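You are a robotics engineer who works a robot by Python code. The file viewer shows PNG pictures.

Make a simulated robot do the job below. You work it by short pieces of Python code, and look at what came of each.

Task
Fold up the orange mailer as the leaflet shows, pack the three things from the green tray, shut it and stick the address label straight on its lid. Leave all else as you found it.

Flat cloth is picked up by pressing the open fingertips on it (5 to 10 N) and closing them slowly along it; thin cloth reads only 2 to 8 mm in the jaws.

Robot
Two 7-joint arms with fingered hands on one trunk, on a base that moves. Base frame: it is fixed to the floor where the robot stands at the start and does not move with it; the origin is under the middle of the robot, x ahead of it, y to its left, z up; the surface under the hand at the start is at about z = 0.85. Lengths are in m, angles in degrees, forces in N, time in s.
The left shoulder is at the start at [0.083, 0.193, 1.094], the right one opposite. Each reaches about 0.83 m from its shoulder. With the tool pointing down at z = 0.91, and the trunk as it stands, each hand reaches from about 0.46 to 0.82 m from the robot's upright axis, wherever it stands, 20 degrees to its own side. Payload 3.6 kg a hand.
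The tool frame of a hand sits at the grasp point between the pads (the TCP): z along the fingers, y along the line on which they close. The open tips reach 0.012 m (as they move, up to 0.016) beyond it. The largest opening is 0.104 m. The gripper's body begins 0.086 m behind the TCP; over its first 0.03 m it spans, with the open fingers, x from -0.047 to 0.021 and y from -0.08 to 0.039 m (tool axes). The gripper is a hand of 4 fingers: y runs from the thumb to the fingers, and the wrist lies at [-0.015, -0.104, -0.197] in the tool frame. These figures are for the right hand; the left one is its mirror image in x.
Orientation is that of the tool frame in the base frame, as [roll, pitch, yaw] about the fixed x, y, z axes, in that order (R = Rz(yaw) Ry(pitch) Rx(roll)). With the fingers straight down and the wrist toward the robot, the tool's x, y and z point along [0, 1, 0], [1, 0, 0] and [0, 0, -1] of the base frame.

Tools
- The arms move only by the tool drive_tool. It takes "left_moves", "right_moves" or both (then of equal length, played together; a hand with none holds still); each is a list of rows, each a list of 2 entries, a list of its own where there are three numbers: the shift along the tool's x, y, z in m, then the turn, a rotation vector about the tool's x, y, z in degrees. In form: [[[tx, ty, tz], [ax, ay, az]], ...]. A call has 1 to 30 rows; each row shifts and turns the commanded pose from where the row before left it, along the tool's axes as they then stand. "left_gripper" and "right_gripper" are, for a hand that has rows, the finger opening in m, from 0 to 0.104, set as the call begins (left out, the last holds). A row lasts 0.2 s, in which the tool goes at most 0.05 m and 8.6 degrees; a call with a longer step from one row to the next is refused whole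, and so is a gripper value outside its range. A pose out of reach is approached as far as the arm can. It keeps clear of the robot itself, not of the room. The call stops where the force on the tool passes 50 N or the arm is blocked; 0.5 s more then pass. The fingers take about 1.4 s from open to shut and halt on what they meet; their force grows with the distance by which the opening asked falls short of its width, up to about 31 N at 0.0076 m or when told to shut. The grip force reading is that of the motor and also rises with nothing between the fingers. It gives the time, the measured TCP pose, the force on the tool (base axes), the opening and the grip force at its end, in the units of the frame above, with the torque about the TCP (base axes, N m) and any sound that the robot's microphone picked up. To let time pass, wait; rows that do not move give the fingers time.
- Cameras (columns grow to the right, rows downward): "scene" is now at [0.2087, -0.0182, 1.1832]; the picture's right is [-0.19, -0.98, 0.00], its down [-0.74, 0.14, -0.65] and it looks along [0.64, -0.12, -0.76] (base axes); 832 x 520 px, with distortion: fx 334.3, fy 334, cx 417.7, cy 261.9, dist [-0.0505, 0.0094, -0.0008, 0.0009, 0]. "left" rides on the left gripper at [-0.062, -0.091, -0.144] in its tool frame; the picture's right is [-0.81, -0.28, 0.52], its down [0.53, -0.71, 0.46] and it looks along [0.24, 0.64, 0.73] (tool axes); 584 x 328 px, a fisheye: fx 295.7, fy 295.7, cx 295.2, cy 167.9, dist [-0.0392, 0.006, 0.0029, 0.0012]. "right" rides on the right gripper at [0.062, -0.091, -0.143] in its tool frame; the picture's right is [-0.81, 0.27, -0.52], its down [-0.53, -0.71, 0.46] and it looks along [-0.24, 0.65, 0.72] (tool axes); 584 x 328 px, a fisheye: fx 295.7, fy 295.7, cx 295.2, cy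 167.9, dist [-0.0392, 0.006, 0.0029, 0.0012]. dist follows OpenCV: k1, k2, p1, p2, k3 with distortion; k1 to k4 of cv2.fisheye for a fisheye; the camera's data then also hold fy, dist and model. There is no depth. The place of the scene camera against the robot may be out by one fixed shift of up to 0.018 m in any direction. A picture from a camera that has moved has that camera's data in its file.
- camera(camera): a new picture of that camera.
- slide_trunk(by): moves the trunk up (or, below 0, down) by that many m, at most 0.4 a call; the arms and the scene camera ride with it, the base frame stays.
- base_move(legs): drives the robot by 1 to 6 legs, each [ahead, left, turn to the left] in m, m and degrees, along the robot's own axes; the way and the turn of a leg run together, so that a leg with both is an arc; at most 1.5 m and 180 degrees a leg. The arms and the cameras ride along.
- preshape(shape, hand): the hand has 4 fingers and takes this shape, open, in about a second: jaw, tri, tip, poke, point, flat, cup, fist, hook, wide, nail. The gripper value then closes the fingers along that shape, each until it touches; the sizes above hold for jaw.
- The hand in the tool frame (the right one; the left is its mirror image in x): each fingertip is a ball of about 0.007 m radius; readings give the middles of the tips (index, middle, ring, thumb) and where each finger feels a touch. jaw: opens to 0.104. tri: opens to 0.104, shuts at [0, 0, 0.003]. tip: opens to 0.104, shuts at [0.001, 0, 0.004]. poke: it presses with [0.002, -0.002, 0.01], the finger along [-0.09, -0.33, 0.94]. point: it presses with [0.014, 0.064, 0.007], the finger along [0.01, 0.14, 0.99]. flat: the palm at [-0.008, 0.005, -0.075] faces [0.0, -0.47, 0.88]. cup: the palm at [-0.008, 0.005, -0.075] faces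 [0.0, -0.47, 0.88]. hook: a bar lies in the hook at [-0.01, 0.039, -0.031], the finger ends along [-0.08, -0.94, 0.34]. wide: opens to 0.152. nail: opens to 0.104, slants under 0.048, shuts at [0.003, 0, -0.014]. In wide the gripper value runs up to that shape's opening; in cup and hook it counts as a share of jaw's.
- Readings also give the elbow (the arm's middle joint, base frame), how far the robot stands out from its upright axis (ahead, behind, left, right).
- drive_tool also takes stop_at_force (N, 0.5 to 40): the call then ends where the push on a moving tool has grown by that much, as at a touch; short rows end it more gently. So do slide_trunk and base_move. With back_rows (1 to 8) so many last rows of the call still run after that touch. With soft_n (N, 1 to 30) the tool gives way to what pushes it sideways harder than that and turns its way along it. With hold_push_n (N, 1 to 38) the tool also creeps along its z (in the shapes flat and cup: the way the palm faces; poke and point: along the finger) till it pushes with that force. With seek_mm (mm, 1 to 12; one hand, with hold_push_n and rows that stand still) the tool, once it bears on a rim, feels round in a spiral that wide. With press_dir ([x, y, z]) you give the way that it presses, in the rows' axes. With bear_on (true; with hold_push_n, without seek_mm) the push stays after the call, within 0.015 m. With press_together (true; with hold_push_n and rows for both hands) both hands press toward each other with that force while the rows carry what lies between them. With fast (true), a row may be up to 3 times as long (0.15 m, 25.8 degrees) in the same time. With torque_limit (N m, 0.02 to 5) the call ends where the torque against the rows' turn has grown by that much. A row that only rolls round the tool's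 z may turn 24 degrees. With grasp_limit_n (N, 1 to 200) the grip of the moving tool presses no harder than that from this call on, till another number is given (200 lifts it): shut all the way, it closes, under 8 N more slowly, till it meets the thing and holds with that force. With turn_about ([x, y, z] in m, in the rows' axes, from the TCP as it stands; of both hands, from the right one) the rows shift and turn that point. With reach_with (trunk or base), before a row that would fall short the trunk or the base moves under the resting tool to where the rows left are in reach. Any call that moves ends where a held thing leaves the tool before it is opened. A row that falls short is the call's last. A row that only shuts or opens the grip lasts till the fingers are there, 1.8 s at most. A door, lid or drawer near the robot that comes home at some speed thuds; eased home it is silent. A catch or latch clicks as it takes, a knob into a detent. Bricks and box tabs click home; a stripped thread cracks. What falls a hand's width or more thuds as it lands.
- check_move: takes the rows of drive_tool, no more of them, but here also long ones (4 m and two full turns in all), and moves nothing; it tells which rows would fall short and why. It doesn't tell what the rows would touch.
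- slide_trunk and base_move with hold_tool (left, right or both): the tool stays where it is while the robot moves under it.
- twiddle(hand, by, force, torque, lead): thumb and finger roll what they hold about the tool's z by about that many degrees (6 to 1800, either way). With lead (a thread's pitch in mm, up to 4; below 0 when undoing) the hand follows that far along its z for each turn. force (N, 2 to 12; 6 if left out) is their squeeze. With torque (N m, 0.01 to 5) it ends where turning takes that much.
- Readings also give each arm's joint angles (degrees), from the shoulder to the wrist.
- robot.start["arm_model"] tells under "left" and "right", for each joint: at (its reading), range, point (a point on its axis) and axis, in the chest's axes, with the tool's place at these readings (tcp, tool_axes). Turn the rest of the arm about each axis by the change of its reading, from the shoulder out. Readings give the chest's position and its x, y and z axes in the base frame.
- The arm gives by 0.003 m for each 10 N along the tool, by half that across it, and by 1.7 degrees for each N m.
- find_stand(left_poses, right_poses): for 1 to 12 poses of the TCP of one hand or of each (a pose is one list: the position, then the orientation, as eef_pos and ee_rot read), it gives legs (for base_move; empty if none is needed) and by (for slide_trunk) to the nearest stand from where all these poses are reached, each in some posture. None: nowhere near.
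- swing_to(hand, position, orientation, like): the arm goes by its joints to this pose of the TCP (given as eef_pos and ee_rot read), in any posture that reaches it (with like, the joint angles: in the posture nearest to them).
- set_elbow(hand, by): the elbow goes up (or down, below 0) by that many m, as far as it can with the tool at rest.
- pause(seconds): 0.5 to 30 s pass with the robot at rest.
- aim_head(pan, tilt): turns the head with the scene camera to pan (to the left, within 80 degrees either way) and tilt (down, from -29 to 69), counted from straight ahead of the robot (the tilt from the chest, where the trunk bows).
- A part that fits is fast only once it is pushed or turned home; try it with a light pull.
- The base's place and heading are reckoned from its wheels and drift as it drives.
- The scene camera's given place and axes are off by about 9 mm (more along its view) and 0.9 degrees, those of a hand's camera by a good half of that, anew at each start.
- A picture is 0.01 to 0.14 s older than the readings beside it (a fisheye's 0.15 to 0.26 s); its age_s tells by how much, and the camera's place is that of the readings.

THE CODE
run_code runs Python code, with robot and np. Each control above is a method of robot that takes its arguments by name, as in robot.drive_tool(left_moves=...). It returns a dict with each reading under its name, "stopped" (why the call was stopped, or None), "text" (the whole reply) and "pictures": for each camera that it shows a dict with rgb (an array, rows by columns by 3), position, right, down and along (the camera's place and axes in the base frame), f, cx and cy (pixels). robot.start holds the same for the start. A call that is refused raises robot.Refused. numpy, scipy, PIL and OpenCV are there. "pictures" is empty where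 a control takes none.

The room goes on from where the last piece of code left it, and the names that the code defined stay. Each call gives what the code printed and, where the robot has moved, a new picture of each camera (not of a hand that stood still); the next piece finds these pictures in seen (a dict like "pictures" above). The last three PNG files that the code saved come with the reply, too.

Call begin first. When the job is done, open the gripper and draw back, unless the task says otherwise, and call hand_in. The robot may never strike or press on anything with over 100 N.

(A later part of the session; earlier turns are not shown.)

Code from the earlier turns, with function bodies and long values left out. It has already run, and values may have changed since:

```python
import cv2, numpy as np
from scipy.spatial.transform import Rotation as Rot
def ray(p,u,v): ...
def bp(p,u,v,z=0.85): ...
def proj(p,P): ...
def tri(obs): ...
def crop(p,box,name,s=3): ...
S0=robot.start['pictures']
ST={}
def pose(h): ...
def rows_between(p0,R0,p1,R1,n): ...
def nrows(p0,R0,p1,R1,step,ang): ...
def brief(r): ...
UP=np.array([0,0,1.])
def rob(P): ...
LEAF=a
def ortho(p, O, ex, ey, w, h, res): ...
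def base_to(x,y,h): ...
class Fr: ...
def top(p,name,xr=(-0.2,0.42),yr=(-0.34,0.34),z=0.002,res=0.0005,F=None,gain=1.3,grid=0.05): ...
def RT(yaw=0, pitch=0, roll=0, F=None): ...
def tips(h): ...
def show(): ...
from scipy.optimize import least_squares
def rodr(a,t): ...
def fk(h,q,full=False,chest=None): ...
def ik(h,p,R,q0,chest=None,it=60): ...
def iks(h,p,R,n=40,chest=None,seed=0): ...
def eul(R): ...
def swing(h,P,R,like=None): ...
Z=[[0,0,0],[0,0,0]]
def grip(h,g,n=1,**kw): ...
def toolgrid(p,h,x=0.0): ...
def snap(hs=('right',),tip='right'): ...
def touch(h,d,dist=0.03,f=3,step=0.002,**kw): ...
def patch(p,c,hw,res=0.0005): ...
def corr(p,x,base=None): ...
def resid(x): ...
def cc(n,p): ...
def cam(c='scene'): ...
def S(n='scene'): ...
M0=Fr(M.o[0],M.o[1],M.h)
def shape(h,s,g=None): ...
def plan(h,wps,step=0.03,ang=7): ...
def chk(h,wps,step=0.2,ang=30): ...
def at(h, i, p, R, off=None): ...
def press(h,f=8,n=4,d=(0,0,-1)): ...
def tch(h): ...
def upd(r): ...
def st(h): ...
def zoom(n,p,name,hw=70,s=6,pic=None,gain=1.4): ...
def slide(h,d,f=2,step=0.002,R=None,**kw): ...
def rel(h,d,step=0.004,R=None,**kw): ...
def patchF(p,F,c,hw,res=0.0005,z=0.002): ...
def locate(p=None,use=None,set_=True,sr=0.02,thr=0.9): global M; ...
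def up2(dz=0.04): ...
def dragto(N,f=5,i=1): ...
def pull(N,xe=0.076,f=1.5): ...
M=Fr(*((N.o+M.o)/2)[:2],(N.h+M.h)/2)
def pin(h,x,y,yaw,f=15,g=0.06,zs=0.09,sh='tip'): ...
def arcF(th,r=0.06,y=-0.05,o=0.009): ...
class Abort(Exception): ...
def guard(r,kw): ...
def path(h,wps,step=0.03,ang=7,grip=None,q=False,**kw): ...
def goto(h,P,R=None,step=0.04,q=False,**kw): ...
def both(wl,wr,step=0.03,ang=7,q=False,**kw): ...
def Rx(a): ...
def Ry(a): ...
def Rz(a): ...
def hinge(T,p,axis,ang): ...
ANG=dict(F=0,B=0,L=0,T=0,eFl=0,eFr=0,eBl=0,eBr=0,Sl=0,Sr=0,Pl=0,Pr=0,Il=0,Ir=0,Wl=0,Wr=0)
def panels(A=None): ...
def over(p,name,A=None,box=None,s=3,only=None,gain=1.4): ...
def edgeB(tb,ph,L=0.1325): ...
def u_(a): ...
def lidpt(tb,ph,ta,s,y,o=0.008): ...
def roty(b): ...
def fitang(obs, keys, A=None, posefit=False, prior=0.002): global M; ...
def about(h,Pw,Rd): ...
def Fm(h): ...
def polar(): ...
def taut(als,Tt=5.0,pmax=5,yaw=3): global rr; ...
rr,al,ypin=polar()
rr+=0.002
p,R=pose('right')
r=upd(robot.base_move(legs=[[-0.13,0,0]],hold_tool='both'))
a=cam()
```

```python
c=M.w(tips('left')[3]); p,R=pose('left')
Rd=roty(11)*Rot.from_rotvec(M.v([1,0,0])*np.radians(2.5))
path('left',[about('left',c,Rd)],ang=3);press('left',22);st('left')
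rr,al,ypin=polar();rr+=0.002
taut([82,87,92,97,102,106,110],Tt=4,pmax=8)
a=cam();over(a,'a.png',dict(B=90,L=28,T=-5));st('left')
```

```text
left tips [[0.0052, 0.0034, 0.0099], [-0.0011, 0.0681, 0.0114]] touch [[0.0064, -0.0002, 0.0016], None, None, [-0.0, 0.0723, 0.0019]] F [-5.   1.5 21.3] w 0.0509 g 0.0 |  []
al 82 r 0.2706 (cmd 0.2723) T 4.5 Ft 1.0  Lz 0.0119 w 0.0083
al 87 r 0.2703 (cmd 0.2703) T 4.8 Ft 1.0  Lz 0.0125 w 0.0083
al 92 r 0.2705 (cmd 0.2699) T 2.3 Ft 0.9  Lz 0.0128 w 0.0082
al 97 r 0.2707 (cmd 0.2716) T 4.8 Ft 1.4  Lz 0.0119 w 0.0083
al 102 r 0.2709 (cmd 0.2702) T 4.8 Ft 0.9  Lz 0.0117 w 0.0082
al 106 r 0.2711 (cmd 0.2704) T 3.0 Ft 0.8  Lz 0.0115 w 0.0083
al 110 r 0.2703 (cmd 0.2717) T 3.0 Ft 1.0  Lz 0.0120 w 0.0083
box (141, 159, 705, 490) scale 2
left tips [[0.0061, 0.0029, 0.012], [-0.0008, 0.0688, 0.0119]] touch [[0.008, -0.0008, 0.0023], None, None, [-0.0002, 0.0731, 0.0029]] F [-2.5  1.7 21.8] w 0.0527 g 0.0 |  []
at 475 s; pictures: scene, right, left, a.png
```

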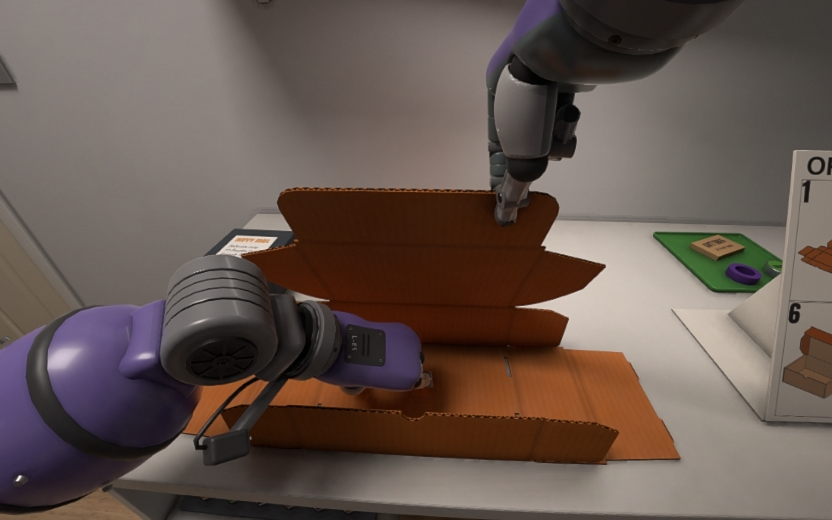

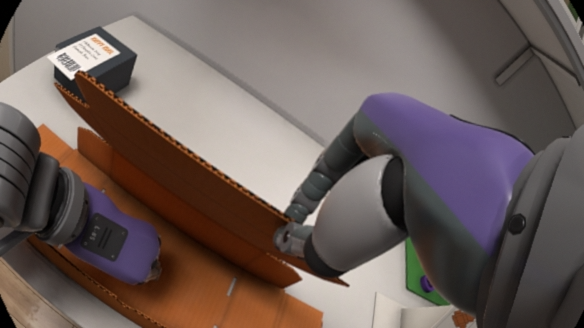

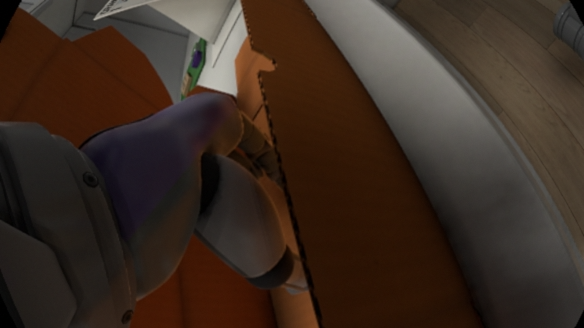

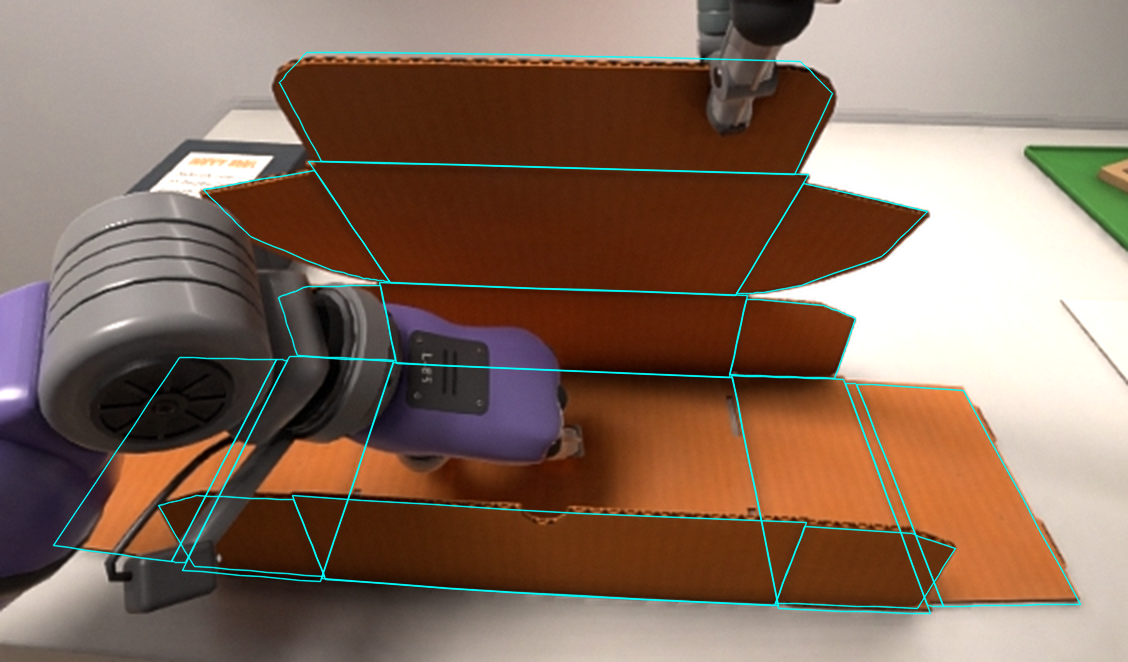

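```python
taut([113,116],Tt=4,pmax=8)
rr-=0.001
taut([108,100,92,84,78,73,69],Tt=0.0,pmax=8)
```

```text
al 113 r 0.2715 (cmd 0.2709) T 4.5 Ft 1.0  Lz 0.0119 w 0.0083
al 116 r 0.2717 (cmd 0.2712) T 4.1 Ft 1.2  Lz 0.0118 w 0.0083
al 108 r 0.2720 (cmd 0.2707) T 0.4 Ft 0.5  Lz 0.0106 w 0.0083
al 99 r 0.2709 (cmd 0.2717) T 1.0 Ft 0.5  Lz 0.0113 w 0.0081
al 92 r 0.2707 (cmd 0.2704) T -0.4 Ft 0.2  Lz 0.0120 w 0.0081
al 84 r 0.2705 (cmd 0.2709) T -1.7 Ft 0.1  Lz 0.0121 w 0.0081
al 78 r 0.2712 (cmd 0.2716) T -1.8 Ft 0.1  Lz 0.0124 w 0.0087
al 73 r 0.2727 (cmd 0.2723) T -0.6 Ft 0.1  Lz 0.0120 w 0.0086
al 69 r 0.2734 (cmd 0.2730) T -2.9 Ft -0.1  Lz 0.0123 w 0.0080
at 493 s; pictures: scene, right
```

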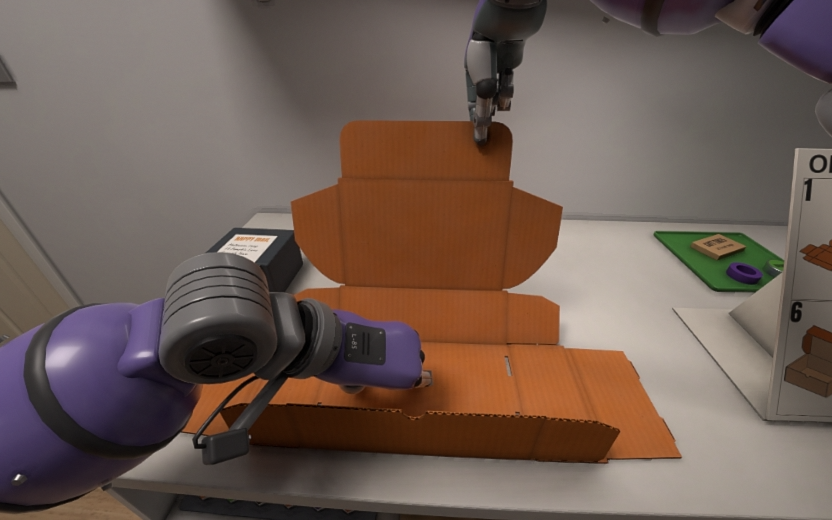

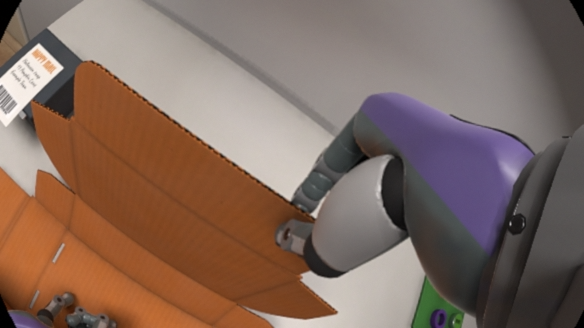

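```python
grip('right',0.05,4)
p,R=pose('right');goto('right',p-R.apply([0,0,0.04]))
path('right',[(M.w([0.12,-0.2,0.3]),RT(40,0))])
a=cam();b=cam('right')
over(a,'a.png',dict(B=58,L=14));over(b,'b.png',dict(B=58,L=14),box=(0,0,400,328),s=3,only=['B','L','T','Wr','Wl','eBl','eBr','base'])
```

```text
box (140, 94, 707, 489) scale 2
box (0, 0, 400, 328) scale 3
at 499 s; pictures: scene, right, a.png, b.png
```

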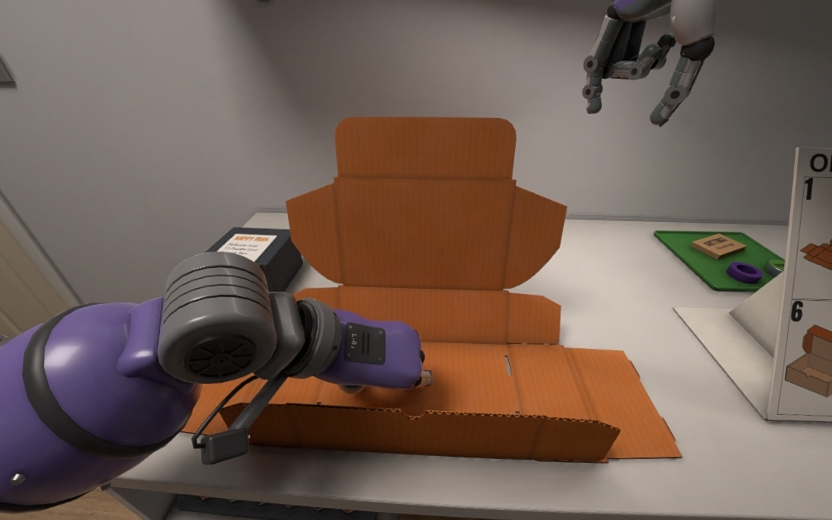

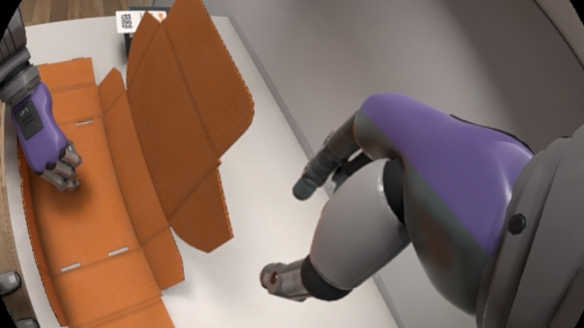

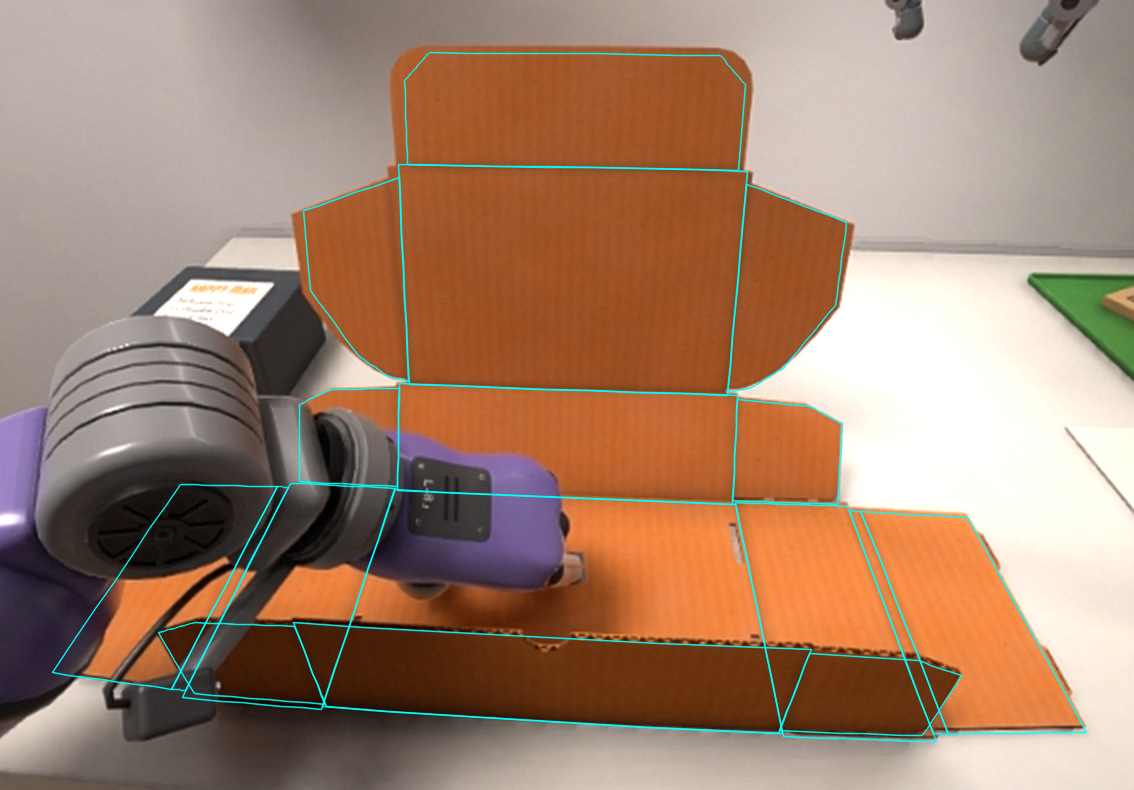

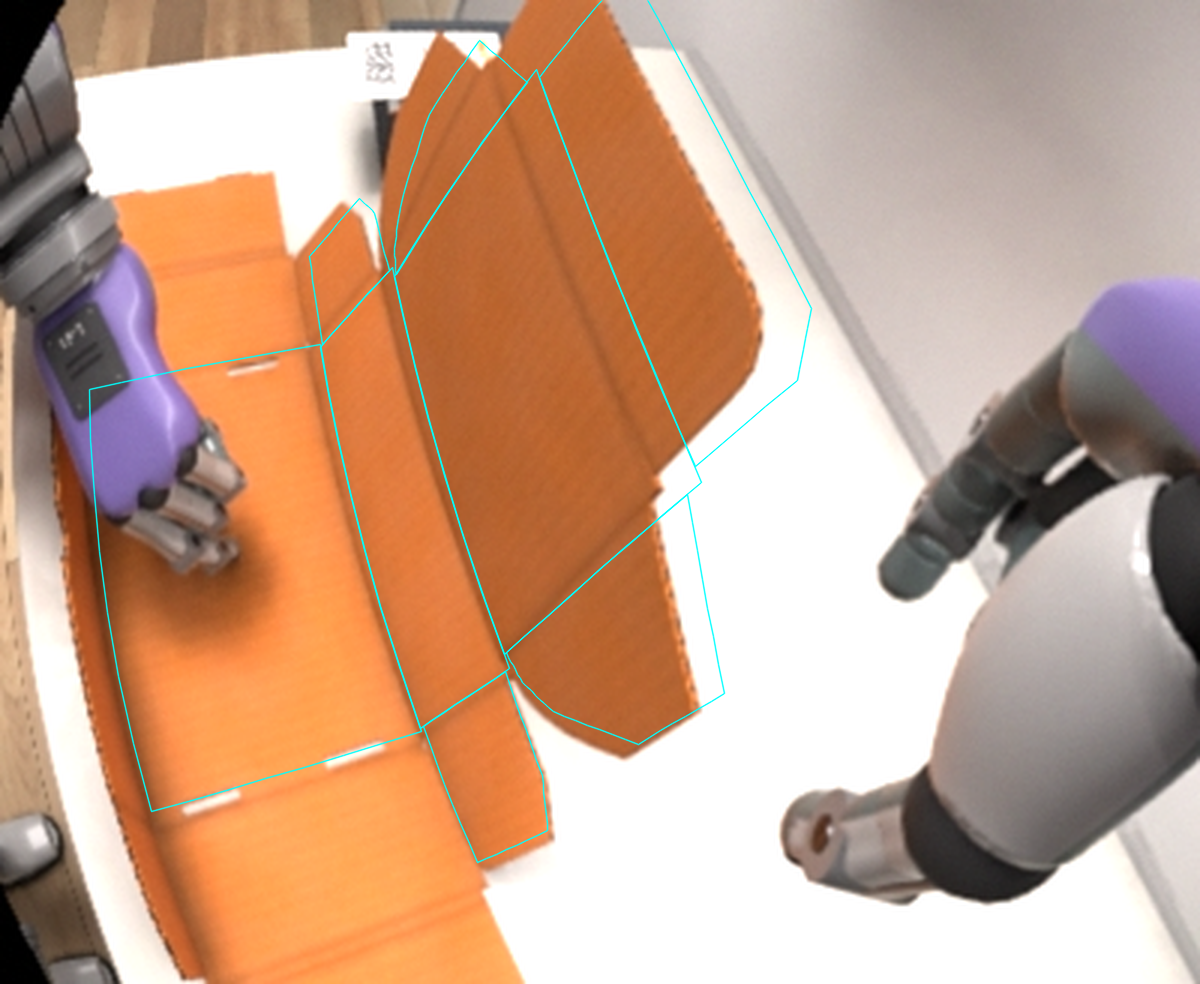

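```python
from scipy.ndimage import map_coordinates
def orange(p):
    f=p['rgb'].astype(np.float32); s=(f[...,0]-f[...,2])/(f[...,0]+8)
    return s, f.max(2)
def outline(pics,keys=(),A=None,posefit=True,iters=(10,6,3,3),set_=True,skip=()):
    global M
    A=dict(ANG,**(A or {})); Mb=M; keys=list(keys); OM=[orange(p) for p in pics]
    x0=np.array([A[k] for k in keys]+([0,0,0] if posefit else []),float); x=x0.copy()
    def model(x):
        P=panels(dict(A,**dict(zip(keys,x)))); F=Fr(*Mb.w([x[-3]*0.001,x[-2]*0.001,0])[:2],Mb.h+x[-1]) if posefit else Mb
        pts=[];tan=[];polys=[]
        for n,v in P.items():
            vv=[]
            for i in range(len(v)):
                a,b=v[i],v[(i+1)%len(v)]; m=NS[(n,i)]; t=(np.arange(m)+0.5)/m
                vv.append(a+np.linspace(0,1,6)[:,None]*(b-a))
                if n in skip: continue
                pts.append(a+t[:,None]*(b-a)); tan.append(np.tile((b-a)/np.linalg.norm(b-a),(m,1)))
            polys.append(np.vstack(vv))
        return F.w(np.vstack(pts)),F.v(np.vstack(tan)),[F.w(q) for q in polys],F
    NS={(n,i):max(1,int(np.linalg.norm(v[i]-v[(i+1)%len(v)])/0.006)) for n,v in panels(A).items() for i in range(len(v))}
    for sr in iters:
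        pts,tan,polys,F=model(x); obs=[]
        for p,(s,V) in zip(pics,OM):
            H,W=s.shape; mask=np.zeros((H*2,W*2),np.uint8)
            for q in polys:
                if ((q-p['position'])@p['along']).min()>0.01: cv2.fillPoly(mask,[np.round(proj(p,q)*2).astype(np.int32)],1)
            mask=cv2.morphologyEx(mask,cv2.MORPH_CLOSE,np.ones((7,7),np.uint8))
            uv=proj(p,pts); t=proj(p,pts+tan*0.001)-uv; t/=np.linalg.norm(t,axis=1)[:,None]+1e-9; nrm=np.c_[-t[:,1],t[:,0]]
            ok=((pts-p['position'])@p['along']>0.03)&(uv[:,0]>8)&(uv[:,0]<W-8)&(uv[:,1]>8)&(uv[:,1]<H-8)
            g=lambda im,u,o=1:map_coordinates(im,[u[...,1],u[...,0]],order=o,mode='nearest')
            m1=g(mask,(uv+2*nrm)*2,0);m2=g(mask,(uv-2*nrm)*2,0); ok&=m1!=m2; nrm[m1>m2]*=-1
            ds=np.arange(-sr-3,sr+3.01,0.5); U=uv[:,None]+ds[None,:,None]*nrm[:,None]; ss=g(s,U); vv=g(V,U)
            idx=[];tg=[]
            for i in np.where(ok)[0]:
                c=np.where((ss[i,5:-7]>0.42)&(ss[i,6:-6]<=0.42)&(ss[i,12:]<0.33)&(vv[i,12:]>75)&(ss[i,1:-11]>0.5))[0]
                if len(c):
                    c=c[np.argmin(np.abs(ds[c+5]))]+5; idx.append(i); tg.append(uv[i]+nrm[i]*(ds[c]+0.5*(ss[i,c]-0.42)/(ss[i,c]-ss[i,c+1])-0.5))
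            if idx: obs.append((p,np.array(idx),np.array(tg),nrm[idx]))
        def f(x):
            pts=model(x)[0]
            return np.concatenate([((proj(p,pts[i])-t)*n).sum(1) for p,i,t,n in obs]+[0.05*(x-x0)])
        so=least_squares(f,x,loss='soft_l1',f_scale=0.7,diff_step=None,x_scale=1.0,max_nfev=15); x=so.x
    res=dict(zip(keys,x.round(1).tolist())); print(res,'pose',x[len(keys):].round(1),'n',[len(o[1]) for o in obs],'med',np.median(np.abs(so.fun)).round(2))
    if set_: M=model(x)[3]; ANG.update(A); ANG.update(res)
    return res
a=S();b=S('right')
outline([a,b],['B','L','T','F'],dict(B=58,L=18))
over(a,'a.png');over(b,'b.png',box=(0,0,400,328),s=3,only=['B','L','T','Wr','Wl','eBl','eBr','base','F'])
print(M0.l(M.o),M.h-M0.h)
```

```text
{'B': 60.9, 'L': 17.3, 'T': 0.9, 'F': 87.8} pose [ 0.1 -1.3  0.7] n [257, 168] med 0.56
box (140, 92, 707, 486) scale 2
box (0, 0, 400, 328) scale 3
[-0.0443  0.0056  0.    ] -2.0426728562563703
at 499 s; pictures: a.png, b.png
```

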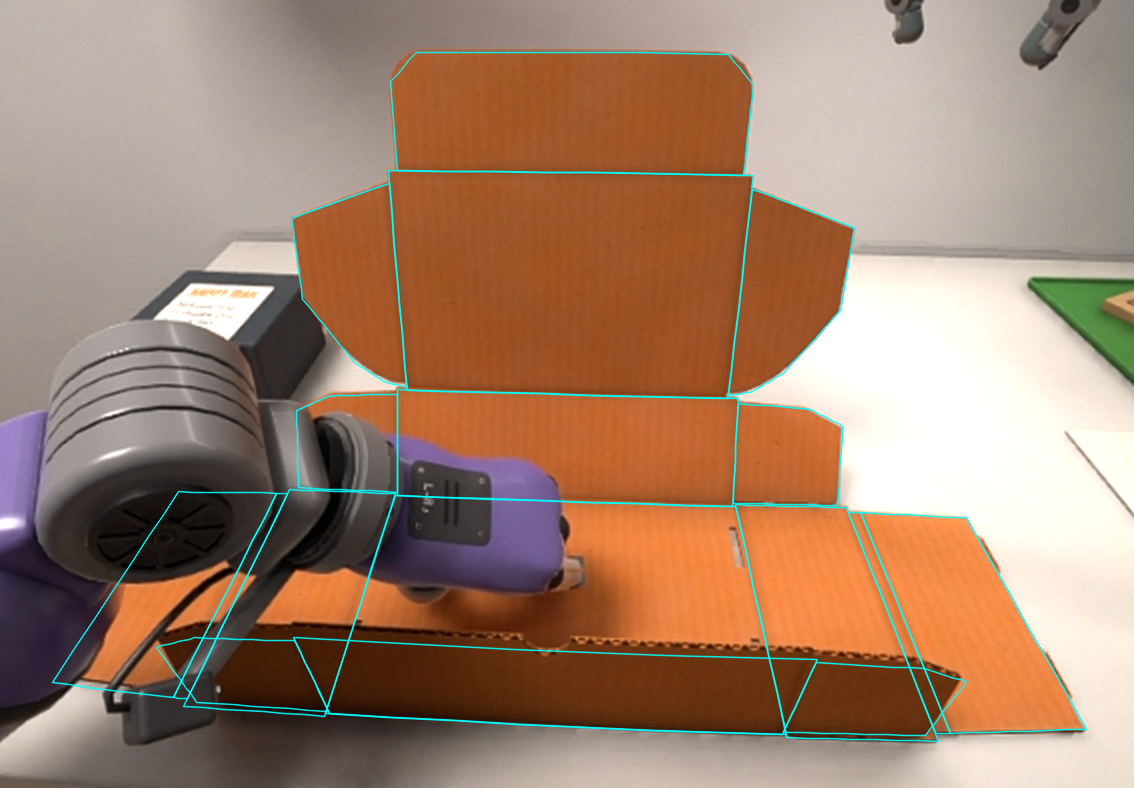

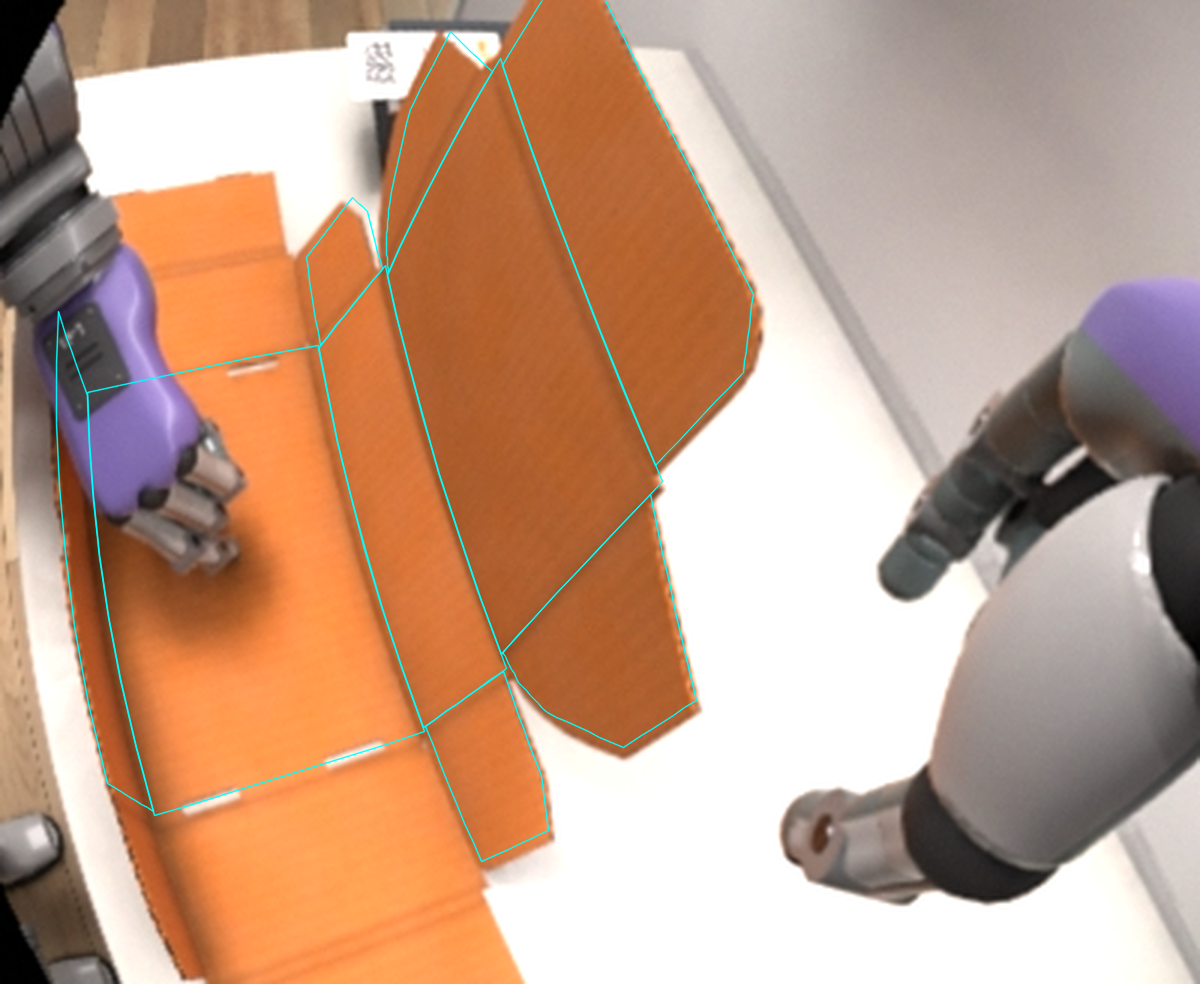

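```python
ANG['F']=91
p,R=pose('left');goto('left',p+UP*0.015,step=0.01)
path('left',[(M.w([-0.005,0.035,0.05]),RT(-85)),(M.w([-0.03,0.04,0.12]),RT(-85))])
goto('right',M.w([0.05,-0.27,0.25]),RT(45))
shape('right','point')
r=upd(robot.base_move(legs=[[0.105,0,0]]));print(r['robot x, y, heading'],r['stopped'])
robot.aim_head(pan=0,tilt=42)
outline([cam(),cam('right')],['B','L'])
pin('left',-0.014,0.0,-88,f=22,zs=0.11,g=0.052)
def arcB(th,r=0.06,y=-0.085,o=0.008):
    return np.array([0.0765,y,0.001])+r*u_(th)+o*u_(th-90)
def RB(yaw,lean,pit=0): return roty(-lean)*RT(yaw,pit)
w=[at('right',0,[0.17,-0.22,0.12],RB(80,20)),at('right',0,arcB(61,o=0.035,y=-0.2),RB(95,30)),at('right',0,arcB(61,o=0.03),RB(100,32))]
chk('right',w)
P,R=w[-1];print(M.l(P+R.apply(np.array(ST['right_fingertips']+[[-0.015,-0.104,-0.197]]))))
```

```text
[0.1914, -0.4077, 17.6] None
{'B': 60.1, 'L': 17.9} pose [ 2.3  1.2 -0.5] n [291, 204] med 0.51
left tips [[-0.0139, -0.0319, 0.0112], [-0.0163, 0.0343, 0.0118]] touch [[-0.0171, -0.0351, 0.0028], None, None, [-0.0192, 0.0379, 0.0025]] F [-0.7  0.3 17.8] w 0.0515 g 0.1 |  []
every row is in reach
right fingertips at the last pose, as now bent (base frame): [[0.699, -0.344, 0.889], [0.774, -0.392, 0.918], [0.789, -0.388, 0.915], [0.722, -0.372, 0.911]]
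[[ 0.1318 -0.085   0.0389]
 [ 0.1928 -0.1499  0.0684]
 [ 0.2087 -0.1493  0.0659]
 [ 0.1476 -0.1169  0.0607]
 [ 0.2854 -0.2446  0.1755]]
at 513 s; pictures: scene, right, left
```

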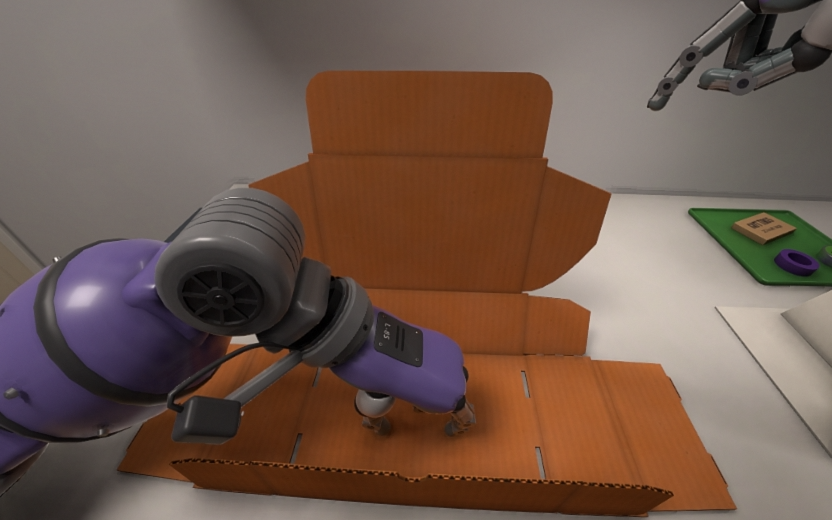

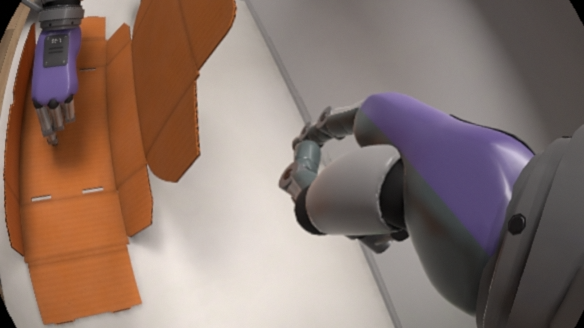

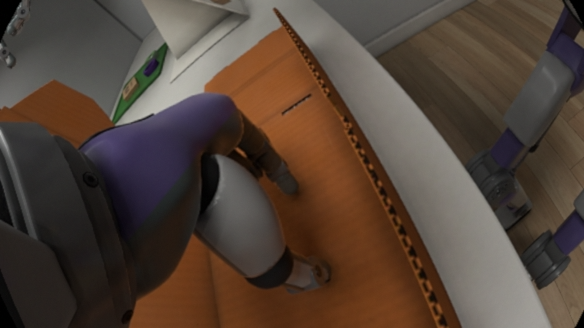

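```python
p=cc('scene',LEAF)
A_=bp(p,287,508,.852);B_=bp(p,651,377,.852);ex=(B_-A_)/np.linalg.norm(B_-A_)
o,d=ray(p,231,153); C_=o+d*np.dot(A_-o,ex)/np.dot(d,ex)
print(M.l(A_),M.l(B_),M.l(C_))
LF=np.array([A_+s*(B_-A_)+t*(C_-A_) for s in np.linspace(0,1,22) for t in np.linspace(0,1,16)])
def clear(h,q,obst=None):
    p,Rt,pts,axs=fk(h,q,True); el,wr=pts[3],pts[5]; obst=LF if obst is None else obst
    S_=[(el+(wr-el)*t,r) for t,r in [(0,.055),(.2,.055),(.35,.07),(.5,.075),(.65,.075),(.8,.065),(1,.055)]]+[(pts[1]+(el-pts[1])*t,.06) for t in (.5,.75)]
    S_+=[(p+Rt@np.array(v),r) for v,r in [([-0.013,-0.05,-0.13],.045),([-0.013,0,-0.09],.035),([0.062*(1 if h=='right' else -1),-0.091,-0.143],.025)]]
    return min(np.linalg.norm(obst-c,axis=1).min()-r for c,r in S_)
def sim(h,w,obst=None):
    q=np.array(ST[h+'_joint angles']); p0,R0=pose(h); out=[]
    for P,R in w:
        R=R0 if R is None else R; m=9
        for t in np.linspace(0.2,1,5):
            q,e=ik(h,p0+(P-p0)*t,R0*Rot.from_rotvec((R0.inv()*R).as_rotvec()*t),q); m=min(m,clear(h,q,obst))
        out.append((round(m,3),round(e,3),q.round(0).tolist())); p0,R0=P,R
    for o in out: print(o)
print(clear('right',ST['right_joint angles']));show()
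w=[at('right',0,[0.2,-0.2,0.2],RB(45,5)),at('right',0,[0.22,-0.15,0.12],RB(70,20)),at('right',0,[0.17,-0.10,0.05],RB(92,28)),at('right',0,arcB(61,o=0.022),RB(98,30))]
sim('right',w);chk('right',w)
```

```text
[-0.0303 -0.406   0.002 ] [-0.0347 -0.8243  0.002 ] [ 0.1086 -0.4075  0.2654]
0.07756064928407523
left tip M [-0.0153 -0.0001  0.0147] z [ 0. -0. -1.] y [ 0.03 -1.    0.  ] q [83.0, 35.2, -52.3, 129.2, 78.3, -81.5, -11.9] elb [-0.1   0.35  0.08]
right point M [ 0.1528 -0.2668  0.2512] z [ 0. -0. -1.] y [0.7  0.71 0.  ] q [127.3, 63.5, -56.5, 95.5, 100.7, -90.0, -5.8] elb [-0.11 -0.47  0.27]
(np.float64(0.038), np.float64(0.0), [123.0, 62.0, -59.0, 94.0, 100.0, -87.0, -6.0])
(np.float64(-0.022), np.float64(0.0), [119.0, 39.0, -64.0, 55.0, 108.0, -99.0, -39.0])
(np.float64(-0.005), np.float64(0.0), [111.0, 27.0, -65.0, 42.0, 113.0, -107.0, -59.0])
(np.float64(0.035), np.float64(0.0), [105.0, 32.0, -63.0, 56.0, 117.0, -105.0, -55.0])
every row is in reach
right fingertips at the last pose, as now bent (base frame): [[0.693, -0.346, 0.893], [0.764, -0.396, 0.925], [0.78, -0.392, 0.923], [0.714, -0.374, 0.916]]
at 513 s; pictures: scene
```

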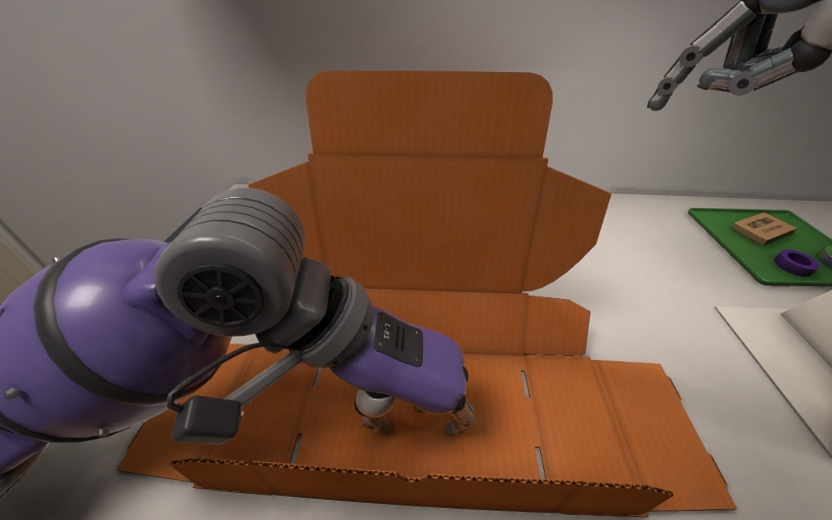

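```python
def cloud(names,A=None):
    P=panels(A);out=[]
    for n in names:
        v=P[n];c=v.mean(0)
        for i in range(len(v)):
            for t in np.linspace(0,1,12):
                e=v[i]+(v[(i+1)%len(v)]-v[i])*t; out+=[e,(e+c)/2]
    return M.w(np.array(out))
WR=np.array([-0.015,-0.104,-0.197])
def atw(p,R): return at('right',0,p,R,off=WR)
print(M.l(pose('right')[0]+pose('right')[1].apply(WR)))
w=[atw([0.12,-0.27,0.36],RB(35,0)),atw([0.19,-0.255,0.29],RB(45,5)),atw([0.25,-0.245,0.24],RB(70,18)),at('right',0,arcB(61,o=0.022),RB(98,30))]
sim('right',w);sim('right',w,cloud(['L','T','Wr','eBr','eFr','F']));chk('right',w)
for P,R in w: print(M.l(P+R.apply(ST['right_fingertips'][0])))
```

```text
[ 0.0894 -0.3509  0.4481]
(np.float64(0.033), np.float64(0.0), [119.0, 57.0, -64.0, 102.0, 85.0, -77.0, 12.0])
(np.float64(0.004), np.float64(0.0), [113.0, 48.0, -67.0, 86.0, 89.0, -72.0, -5.0])
(np.float64(0.0), np.float64(0.0), [110.0, 37.0, -66.0, 66.0, 105.0, -85.0, -34.0])
(np.float64(0.019), np.float64(0.0), [106.0, 32.0, -65.0, 56.0, 118.0, -104.0, -56.0])
(np.float64(0.067), np.float64(0.0), [119.0, 57.0, -64.0, 102.0, 85.0, -77.0, 12.0])
(np.float64(0.035), np.float64(0.0), [113.0, 48.0, -67.0, 86.0, 89.0, -72.0, -5.0])
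(np.float64(0.026), np.float64(0.0), [110.0, 37.0, -66.0, 66.0, 105.0, -85.0, -34.0])
(np.float64(0.031), np.float64(0.0), [106.0, 32.0, -65.0, 56.0, 118.0, -104.0, -56.0])
every row is in reach
right fingertips at the last pose, as now bent (base frame): [[0.692, -0.346, 0.893], [0.764, -0.396, 0.925], [0.78, -0.392, 0.923], [0.714, -0.374, 0.916]]
[ 0.2402 -0.1501  0.1628]
[ 0.27   -0.1161  0.0851]
[ 0.2173 -0.0779  0.0433]
[ 0.1248 -0.085   0.0428]
at 513 s; pictures: scene
```

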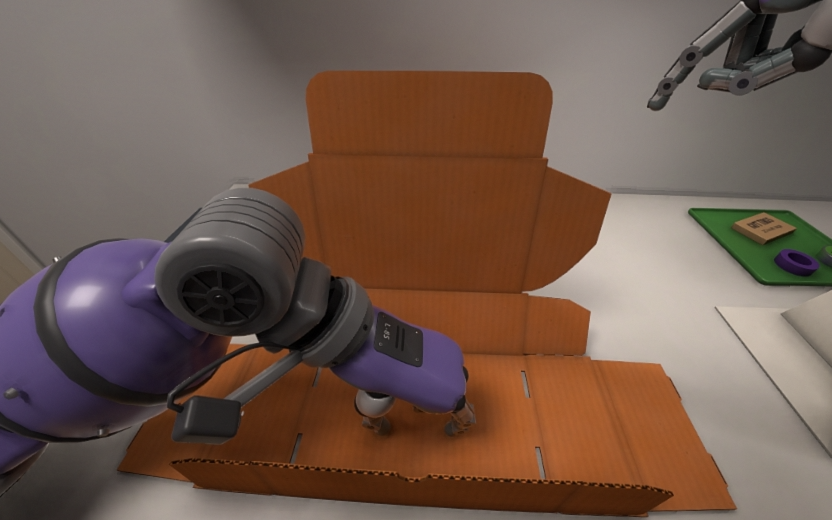

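```python
a,b,c=cc('scene',S0['scene']),cc('right',S0['right']),cc('left',S0['left'])
for n,o in dict(lab_farL=[(288,141),(79,21),(327,127)],lab_farR=[(340,132),(115,39),(356,101)],lab_nearR=[(360,169),(77,86),(392,138)],lab_nearL=[(302,184),(37,66),(360,170)],pr_farL=[(275,137),(80,12),(307,129)],pr_farR=[(351,122),(134,37),(357,88)]).items():
    P,e=tri([(a,*o[0]),(b,*o[1]),(c,*o[2])]);print(n,M.l(P),np.round(e,4))
print(M.l(bp(a,373,197)),M.l(bp(a,297,215)),M.l(bp(a,279,415)))
crop(S0['scene'],(260,105,400,225),'a.png',7);crop(S0['left'],(290,70,430,200),'b.png',7)
```

```text
lab_farL [0.2296 0.3258 0.0825] [0.0055 0.0024 0.0054]
lab_farR [0.2337 0.2515 0.0738] [0.0014 0.0011 0.0005]
lab_nearR [0.1312 0.258  0.0656] [0.0051 0.0037 0.0054]
lab_nearL [0.1276 0.3337 0.0716] [0.0004 0.0005 0.0008]
pr_farL [0.2637 0.3467 0.0758] [0.0011 0.0007 0.0014]
pr_farR [0.2573 0.2275 0.0726] [0.0024 0.0022 0.0013]
[0.1542 0.2351 0.    ] [0.1622 0.3526 0.    ] [-0.1166  0.4269  0.    ]
at 513 s; pictures: a.png, b.png
```

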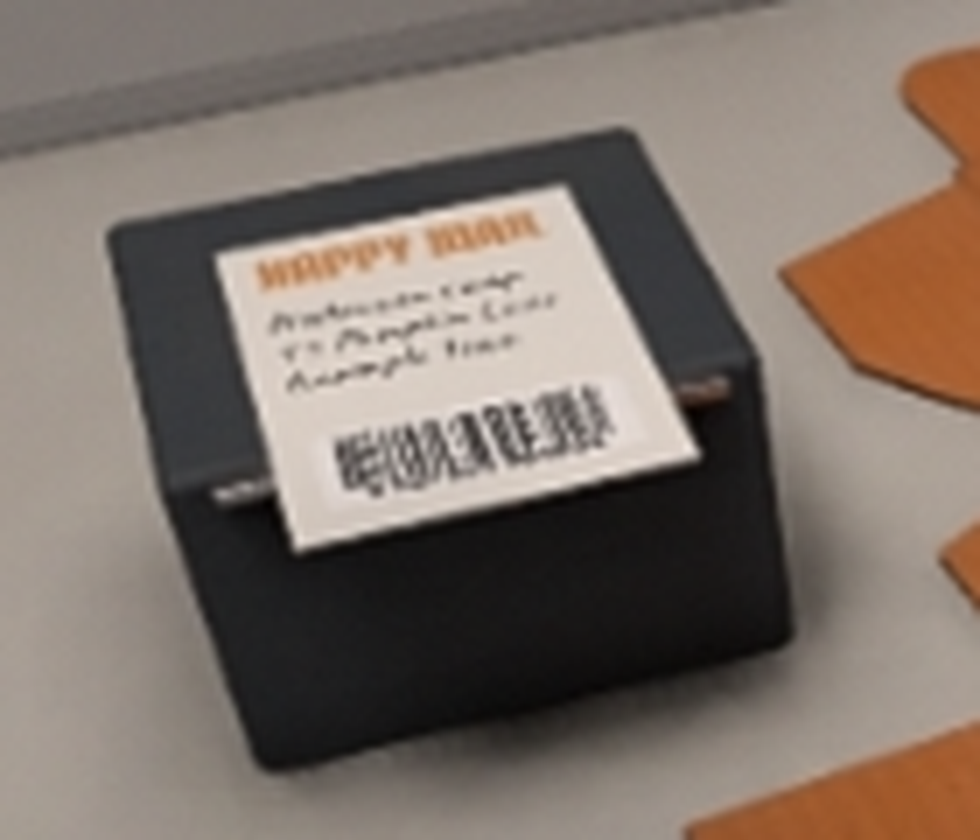

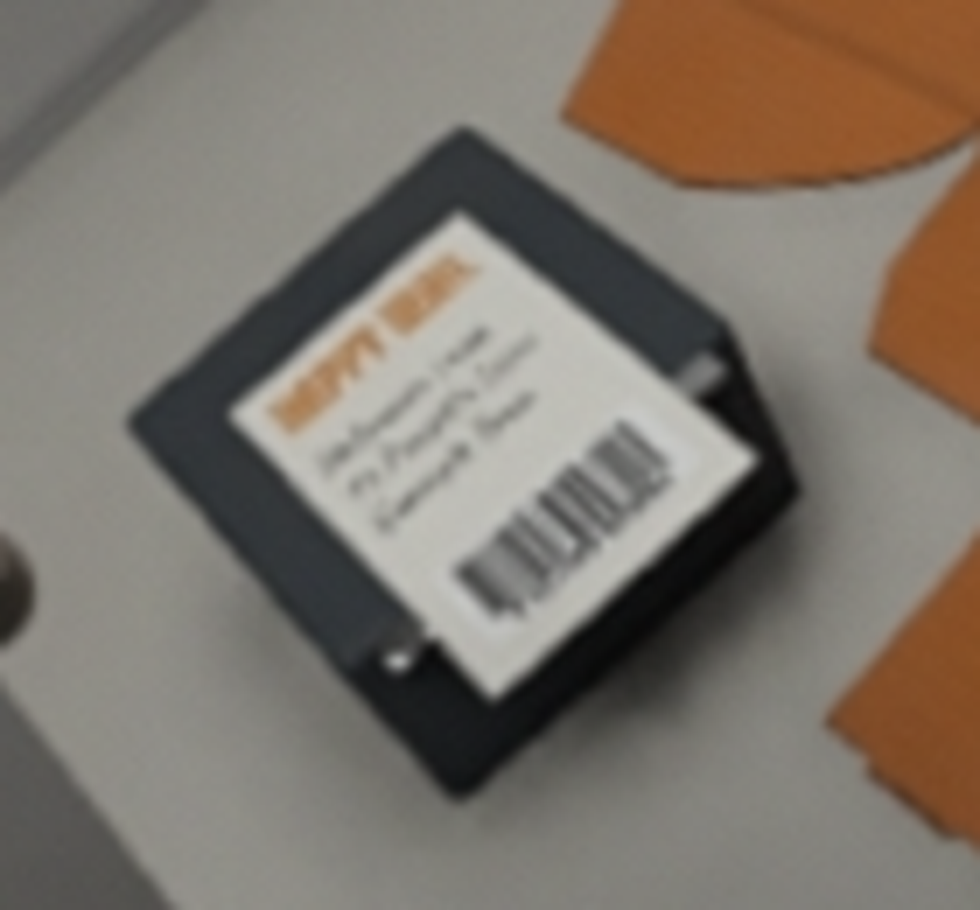

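```python
PR=M.w([[x,y,z] for x in np.linspace(0.128,0.262,9) for y in np.linspace(0.228,0.353,9) for z in (0.04,0.075)])
rel('left',[0,0,0.02],0.01);path('left',[(M.w([-0.02,0.0,0.11]),None),(M.w([-0.02,0.2,0.16]),RT(-50))])
shape('left','point');shape('right','tip')
w=[(M.w([0.02,-0.2,0.2]),RT(55)),(M.w([-0.014,0,0.12]),RT(85)),(M.w([-0.014,0,0.02]),RT(85))]
sim('right',w);sim('right',w,cloud(['L','T','Wr','eBr','eFr','F']));chk('right',w)
WL=np.array([0.015,-0.104,-0.197])
def atwl(p,R): return at('left',0,p,R,off=WL)
wl=[atwl([0.08,0.34,0.34],RB(-40,0)),atwl([0.2,0.33,0.29],RB(-55,8)),atwl([0.25,0.28,0.24],RB(-75,18)),at('left',0,arcB(61,o=0.022,y=0.085),RB(-98,30))]
sim('left',wl,PR);sim('left',wl,cloud(['L','T','Wl','eBl','eFl','F']));chk('left',wl);show()
```

```text
(np.float64(0.082), np.float64(0.0), [121.0, 77.0, -54.0, 130.0, 110.0, -80.0, 6.0])
(np.float64(0.043), np.float64(0.0), [116.0, 41.0, -67.0, 131.0, 93.0, -71.0, 9.0])
(np.float64(0.03), np.float64(0.0), [104.0, 43.0, -76.0, 133.0, 77.0, -63.0, 6.0])
(np.float64(0.115), np.float64(0.0), [121.0, 77.0, -54.0, 130.0, 110.0, -80.0, 6.0])
(np.float64(0.1), np.float64(0.0), [116.0, 41.0, -67.0, 131.0, 93.0, -71.0, 9.0])
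(np.float64(0.047), np.float64(0.0), [104.0, 43.0, -76.0, 133.0, 77.0, -63.0, 6.0])
every row is in reach
right fingertips at the last pose, as now bent (base frame): [[0.526, -0.24, 0.868], [0.546, -0.3, 0.918], [0.562, -0.302, 0.926], [0.544, -0.353, 0.867]]
(np.float64(0.123), np.float64(0.0), [94.0, 55.0, -30.0, 100.0, 84.0, -90.0, -9.0])
(np.float64(0.069), np.float64(0.0), [103.0, 37.0, -39.0, 68.0, 83.0, -95.0, -33.0])
(np.float64(0.049), np.float64(0.0), [105.0, 26.0, -43.0, 52.0, 89.0, -104.0, -49.0])
(np.float64(0.032), np.float64(0.0), [107.0, 22.0, -60.0, 42.0, 110.0, -113.0, -63.0])
(np.float64(0.054), np.float64(0.0), [94.0, 55.0, -30.0, 100.0, 84.0, -90.0, -9.0])
(np.float64(0.046), np.float64(0.0), [103.0, 37.0, -39.0, 68.0, 83.0, -95.0, -33.0])
(np.float64(0.045), np.float64(0.0), [105.0, 26.0, -43.0, 52.0, 89.0, -104.0, -49.0])
(np.float64(0.014), np.float64(0.0), [107.0, 22.0, -60.0, 42.0, 110.0, -113.0, -63.0])
every row is in reach
left fingertips at the last pose, as now bent (base frame): [[0.65, -0.181, 0.892], [0.69, -0.102, 0.925], [0.705, -0.099, 0.921], [0.656, -0.146, 0.915]]
left point M [-0.0174  0.1981  0.1602] z [ 0.  0. -1.] y [ 0.64 -0.77 -0.  ] q [81.9, 73.5, -16.6, 135.7, 103.6, -84.1, 5.4] elb [-0.23  0.48  0.2 ]
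right tip M [ 0.1535 -0.2661  0.2512] z [ 0.  0. -1.] y [0.7  0.71 0.  ] q [127.3, 63.5, -56.5, 95.5, 100.7, -90.0, -5.8] elb [-0.11 -0.47  0.27]
at 519 s; pictures: scene, right, left
```

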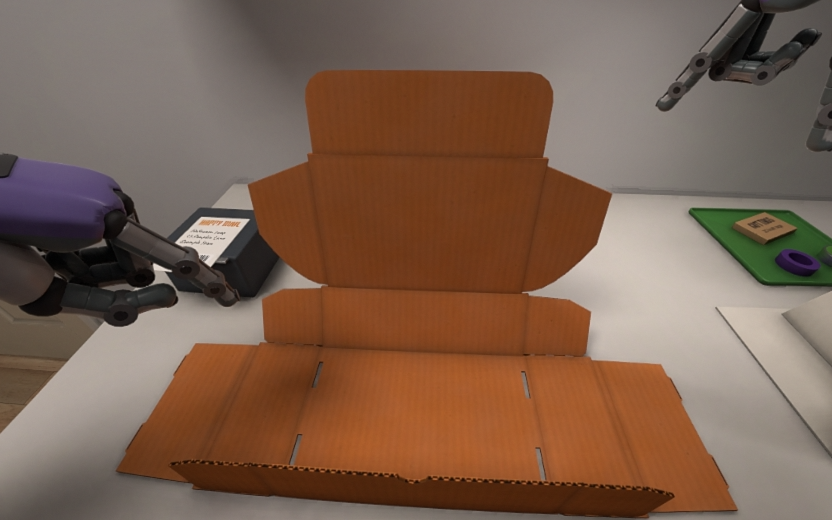

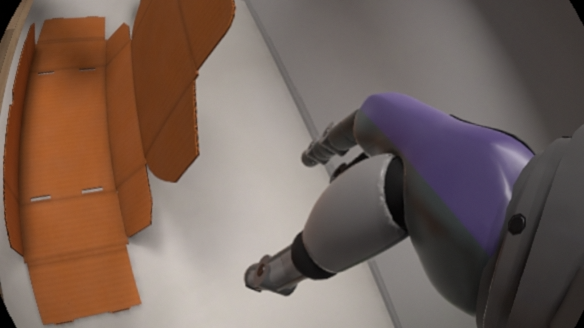

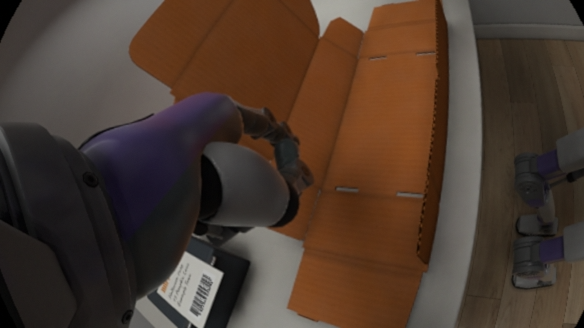

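```python
path('right',[(M.w([0.02,-0.2,0.2]),RT(55))],grip=0.052)
pin('right',-0.014,0.0,85,f=22,zs=0.12,g=0.052);print(clear('right',ST['right_joint angles']))
wl=[atwl([0.08,0.34,0.34],RB(-40,0)),atwl([0.2,0.33,0.30],RB(-55,8)),atwl([0.245,0.285,0.245],RB(-75,18)),at('left',0,arcB(61,o=0.024,y=0.095),RB(-92,28))]
for w_ in wl:
    path('left',[w_],step=0.02);print(clear('left',ST['left_joint angles'],PR),ST['left_joint angles']);st('left')
```

```text
right tips [[-0.0107, 0.0346, 0.0114], [-0.0172, -0.0318, 0.0123]] touch [[-0.0137, 0.0381, 0.0039], None, None, [-0.0216, -0.0351, 0.0035]] F [-0.  -1.4 18.8] w 0.0512 g 0.0 |  []
0.03079442402026735
0.1237897700263419 [93.6, 54.7, -30.3, 100.0, 83.6, -89.6, -9.1]
left tips [[0.1897, 0.2101, 0.1431], [0.162, 0.2284, 0.1692]] touch [None, None, None, None] F [ 0.3 -0.1  0.1] w 0.0002 g 0.1 |  []
0.08002502121798061 [103.8, 36.5, -39.0, 66.9, 83.0, -95.9, -33.2]
left tips [[0.2427, 0.1769, 0.0942], [0.2253, 0.2015, 0.1229]] touch [None, None, None, None] F [-0.1 -0.8  0. ] w 0.0002 g 0.0 |  []
0.052282944483469415 [103.7, 26.5, -41.6, 54.1, 88.8, -104.5, -48.1]
left tips [[0.1976, 0.1151, 0.056], [0.1944, 0.1458, 0.0839]] touch [None, None, None, None] F [ 0.7 -0.4  1. ] w 0.0002 g 0.0 |  []
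0.032234294263505076 [103.2, 25.6, -52.8, 51.1, 104.4, -110.9, -56.2]
left tips [[0.1282, 0.0964, 0.0392], [0.1385, 0.1289, 0.0631]] touch [None, None, None, None] F [-0.1  0.8  0.3] w 0.0002 g 0.2 |  []
at 535 s; pictures: scene, right, left
```

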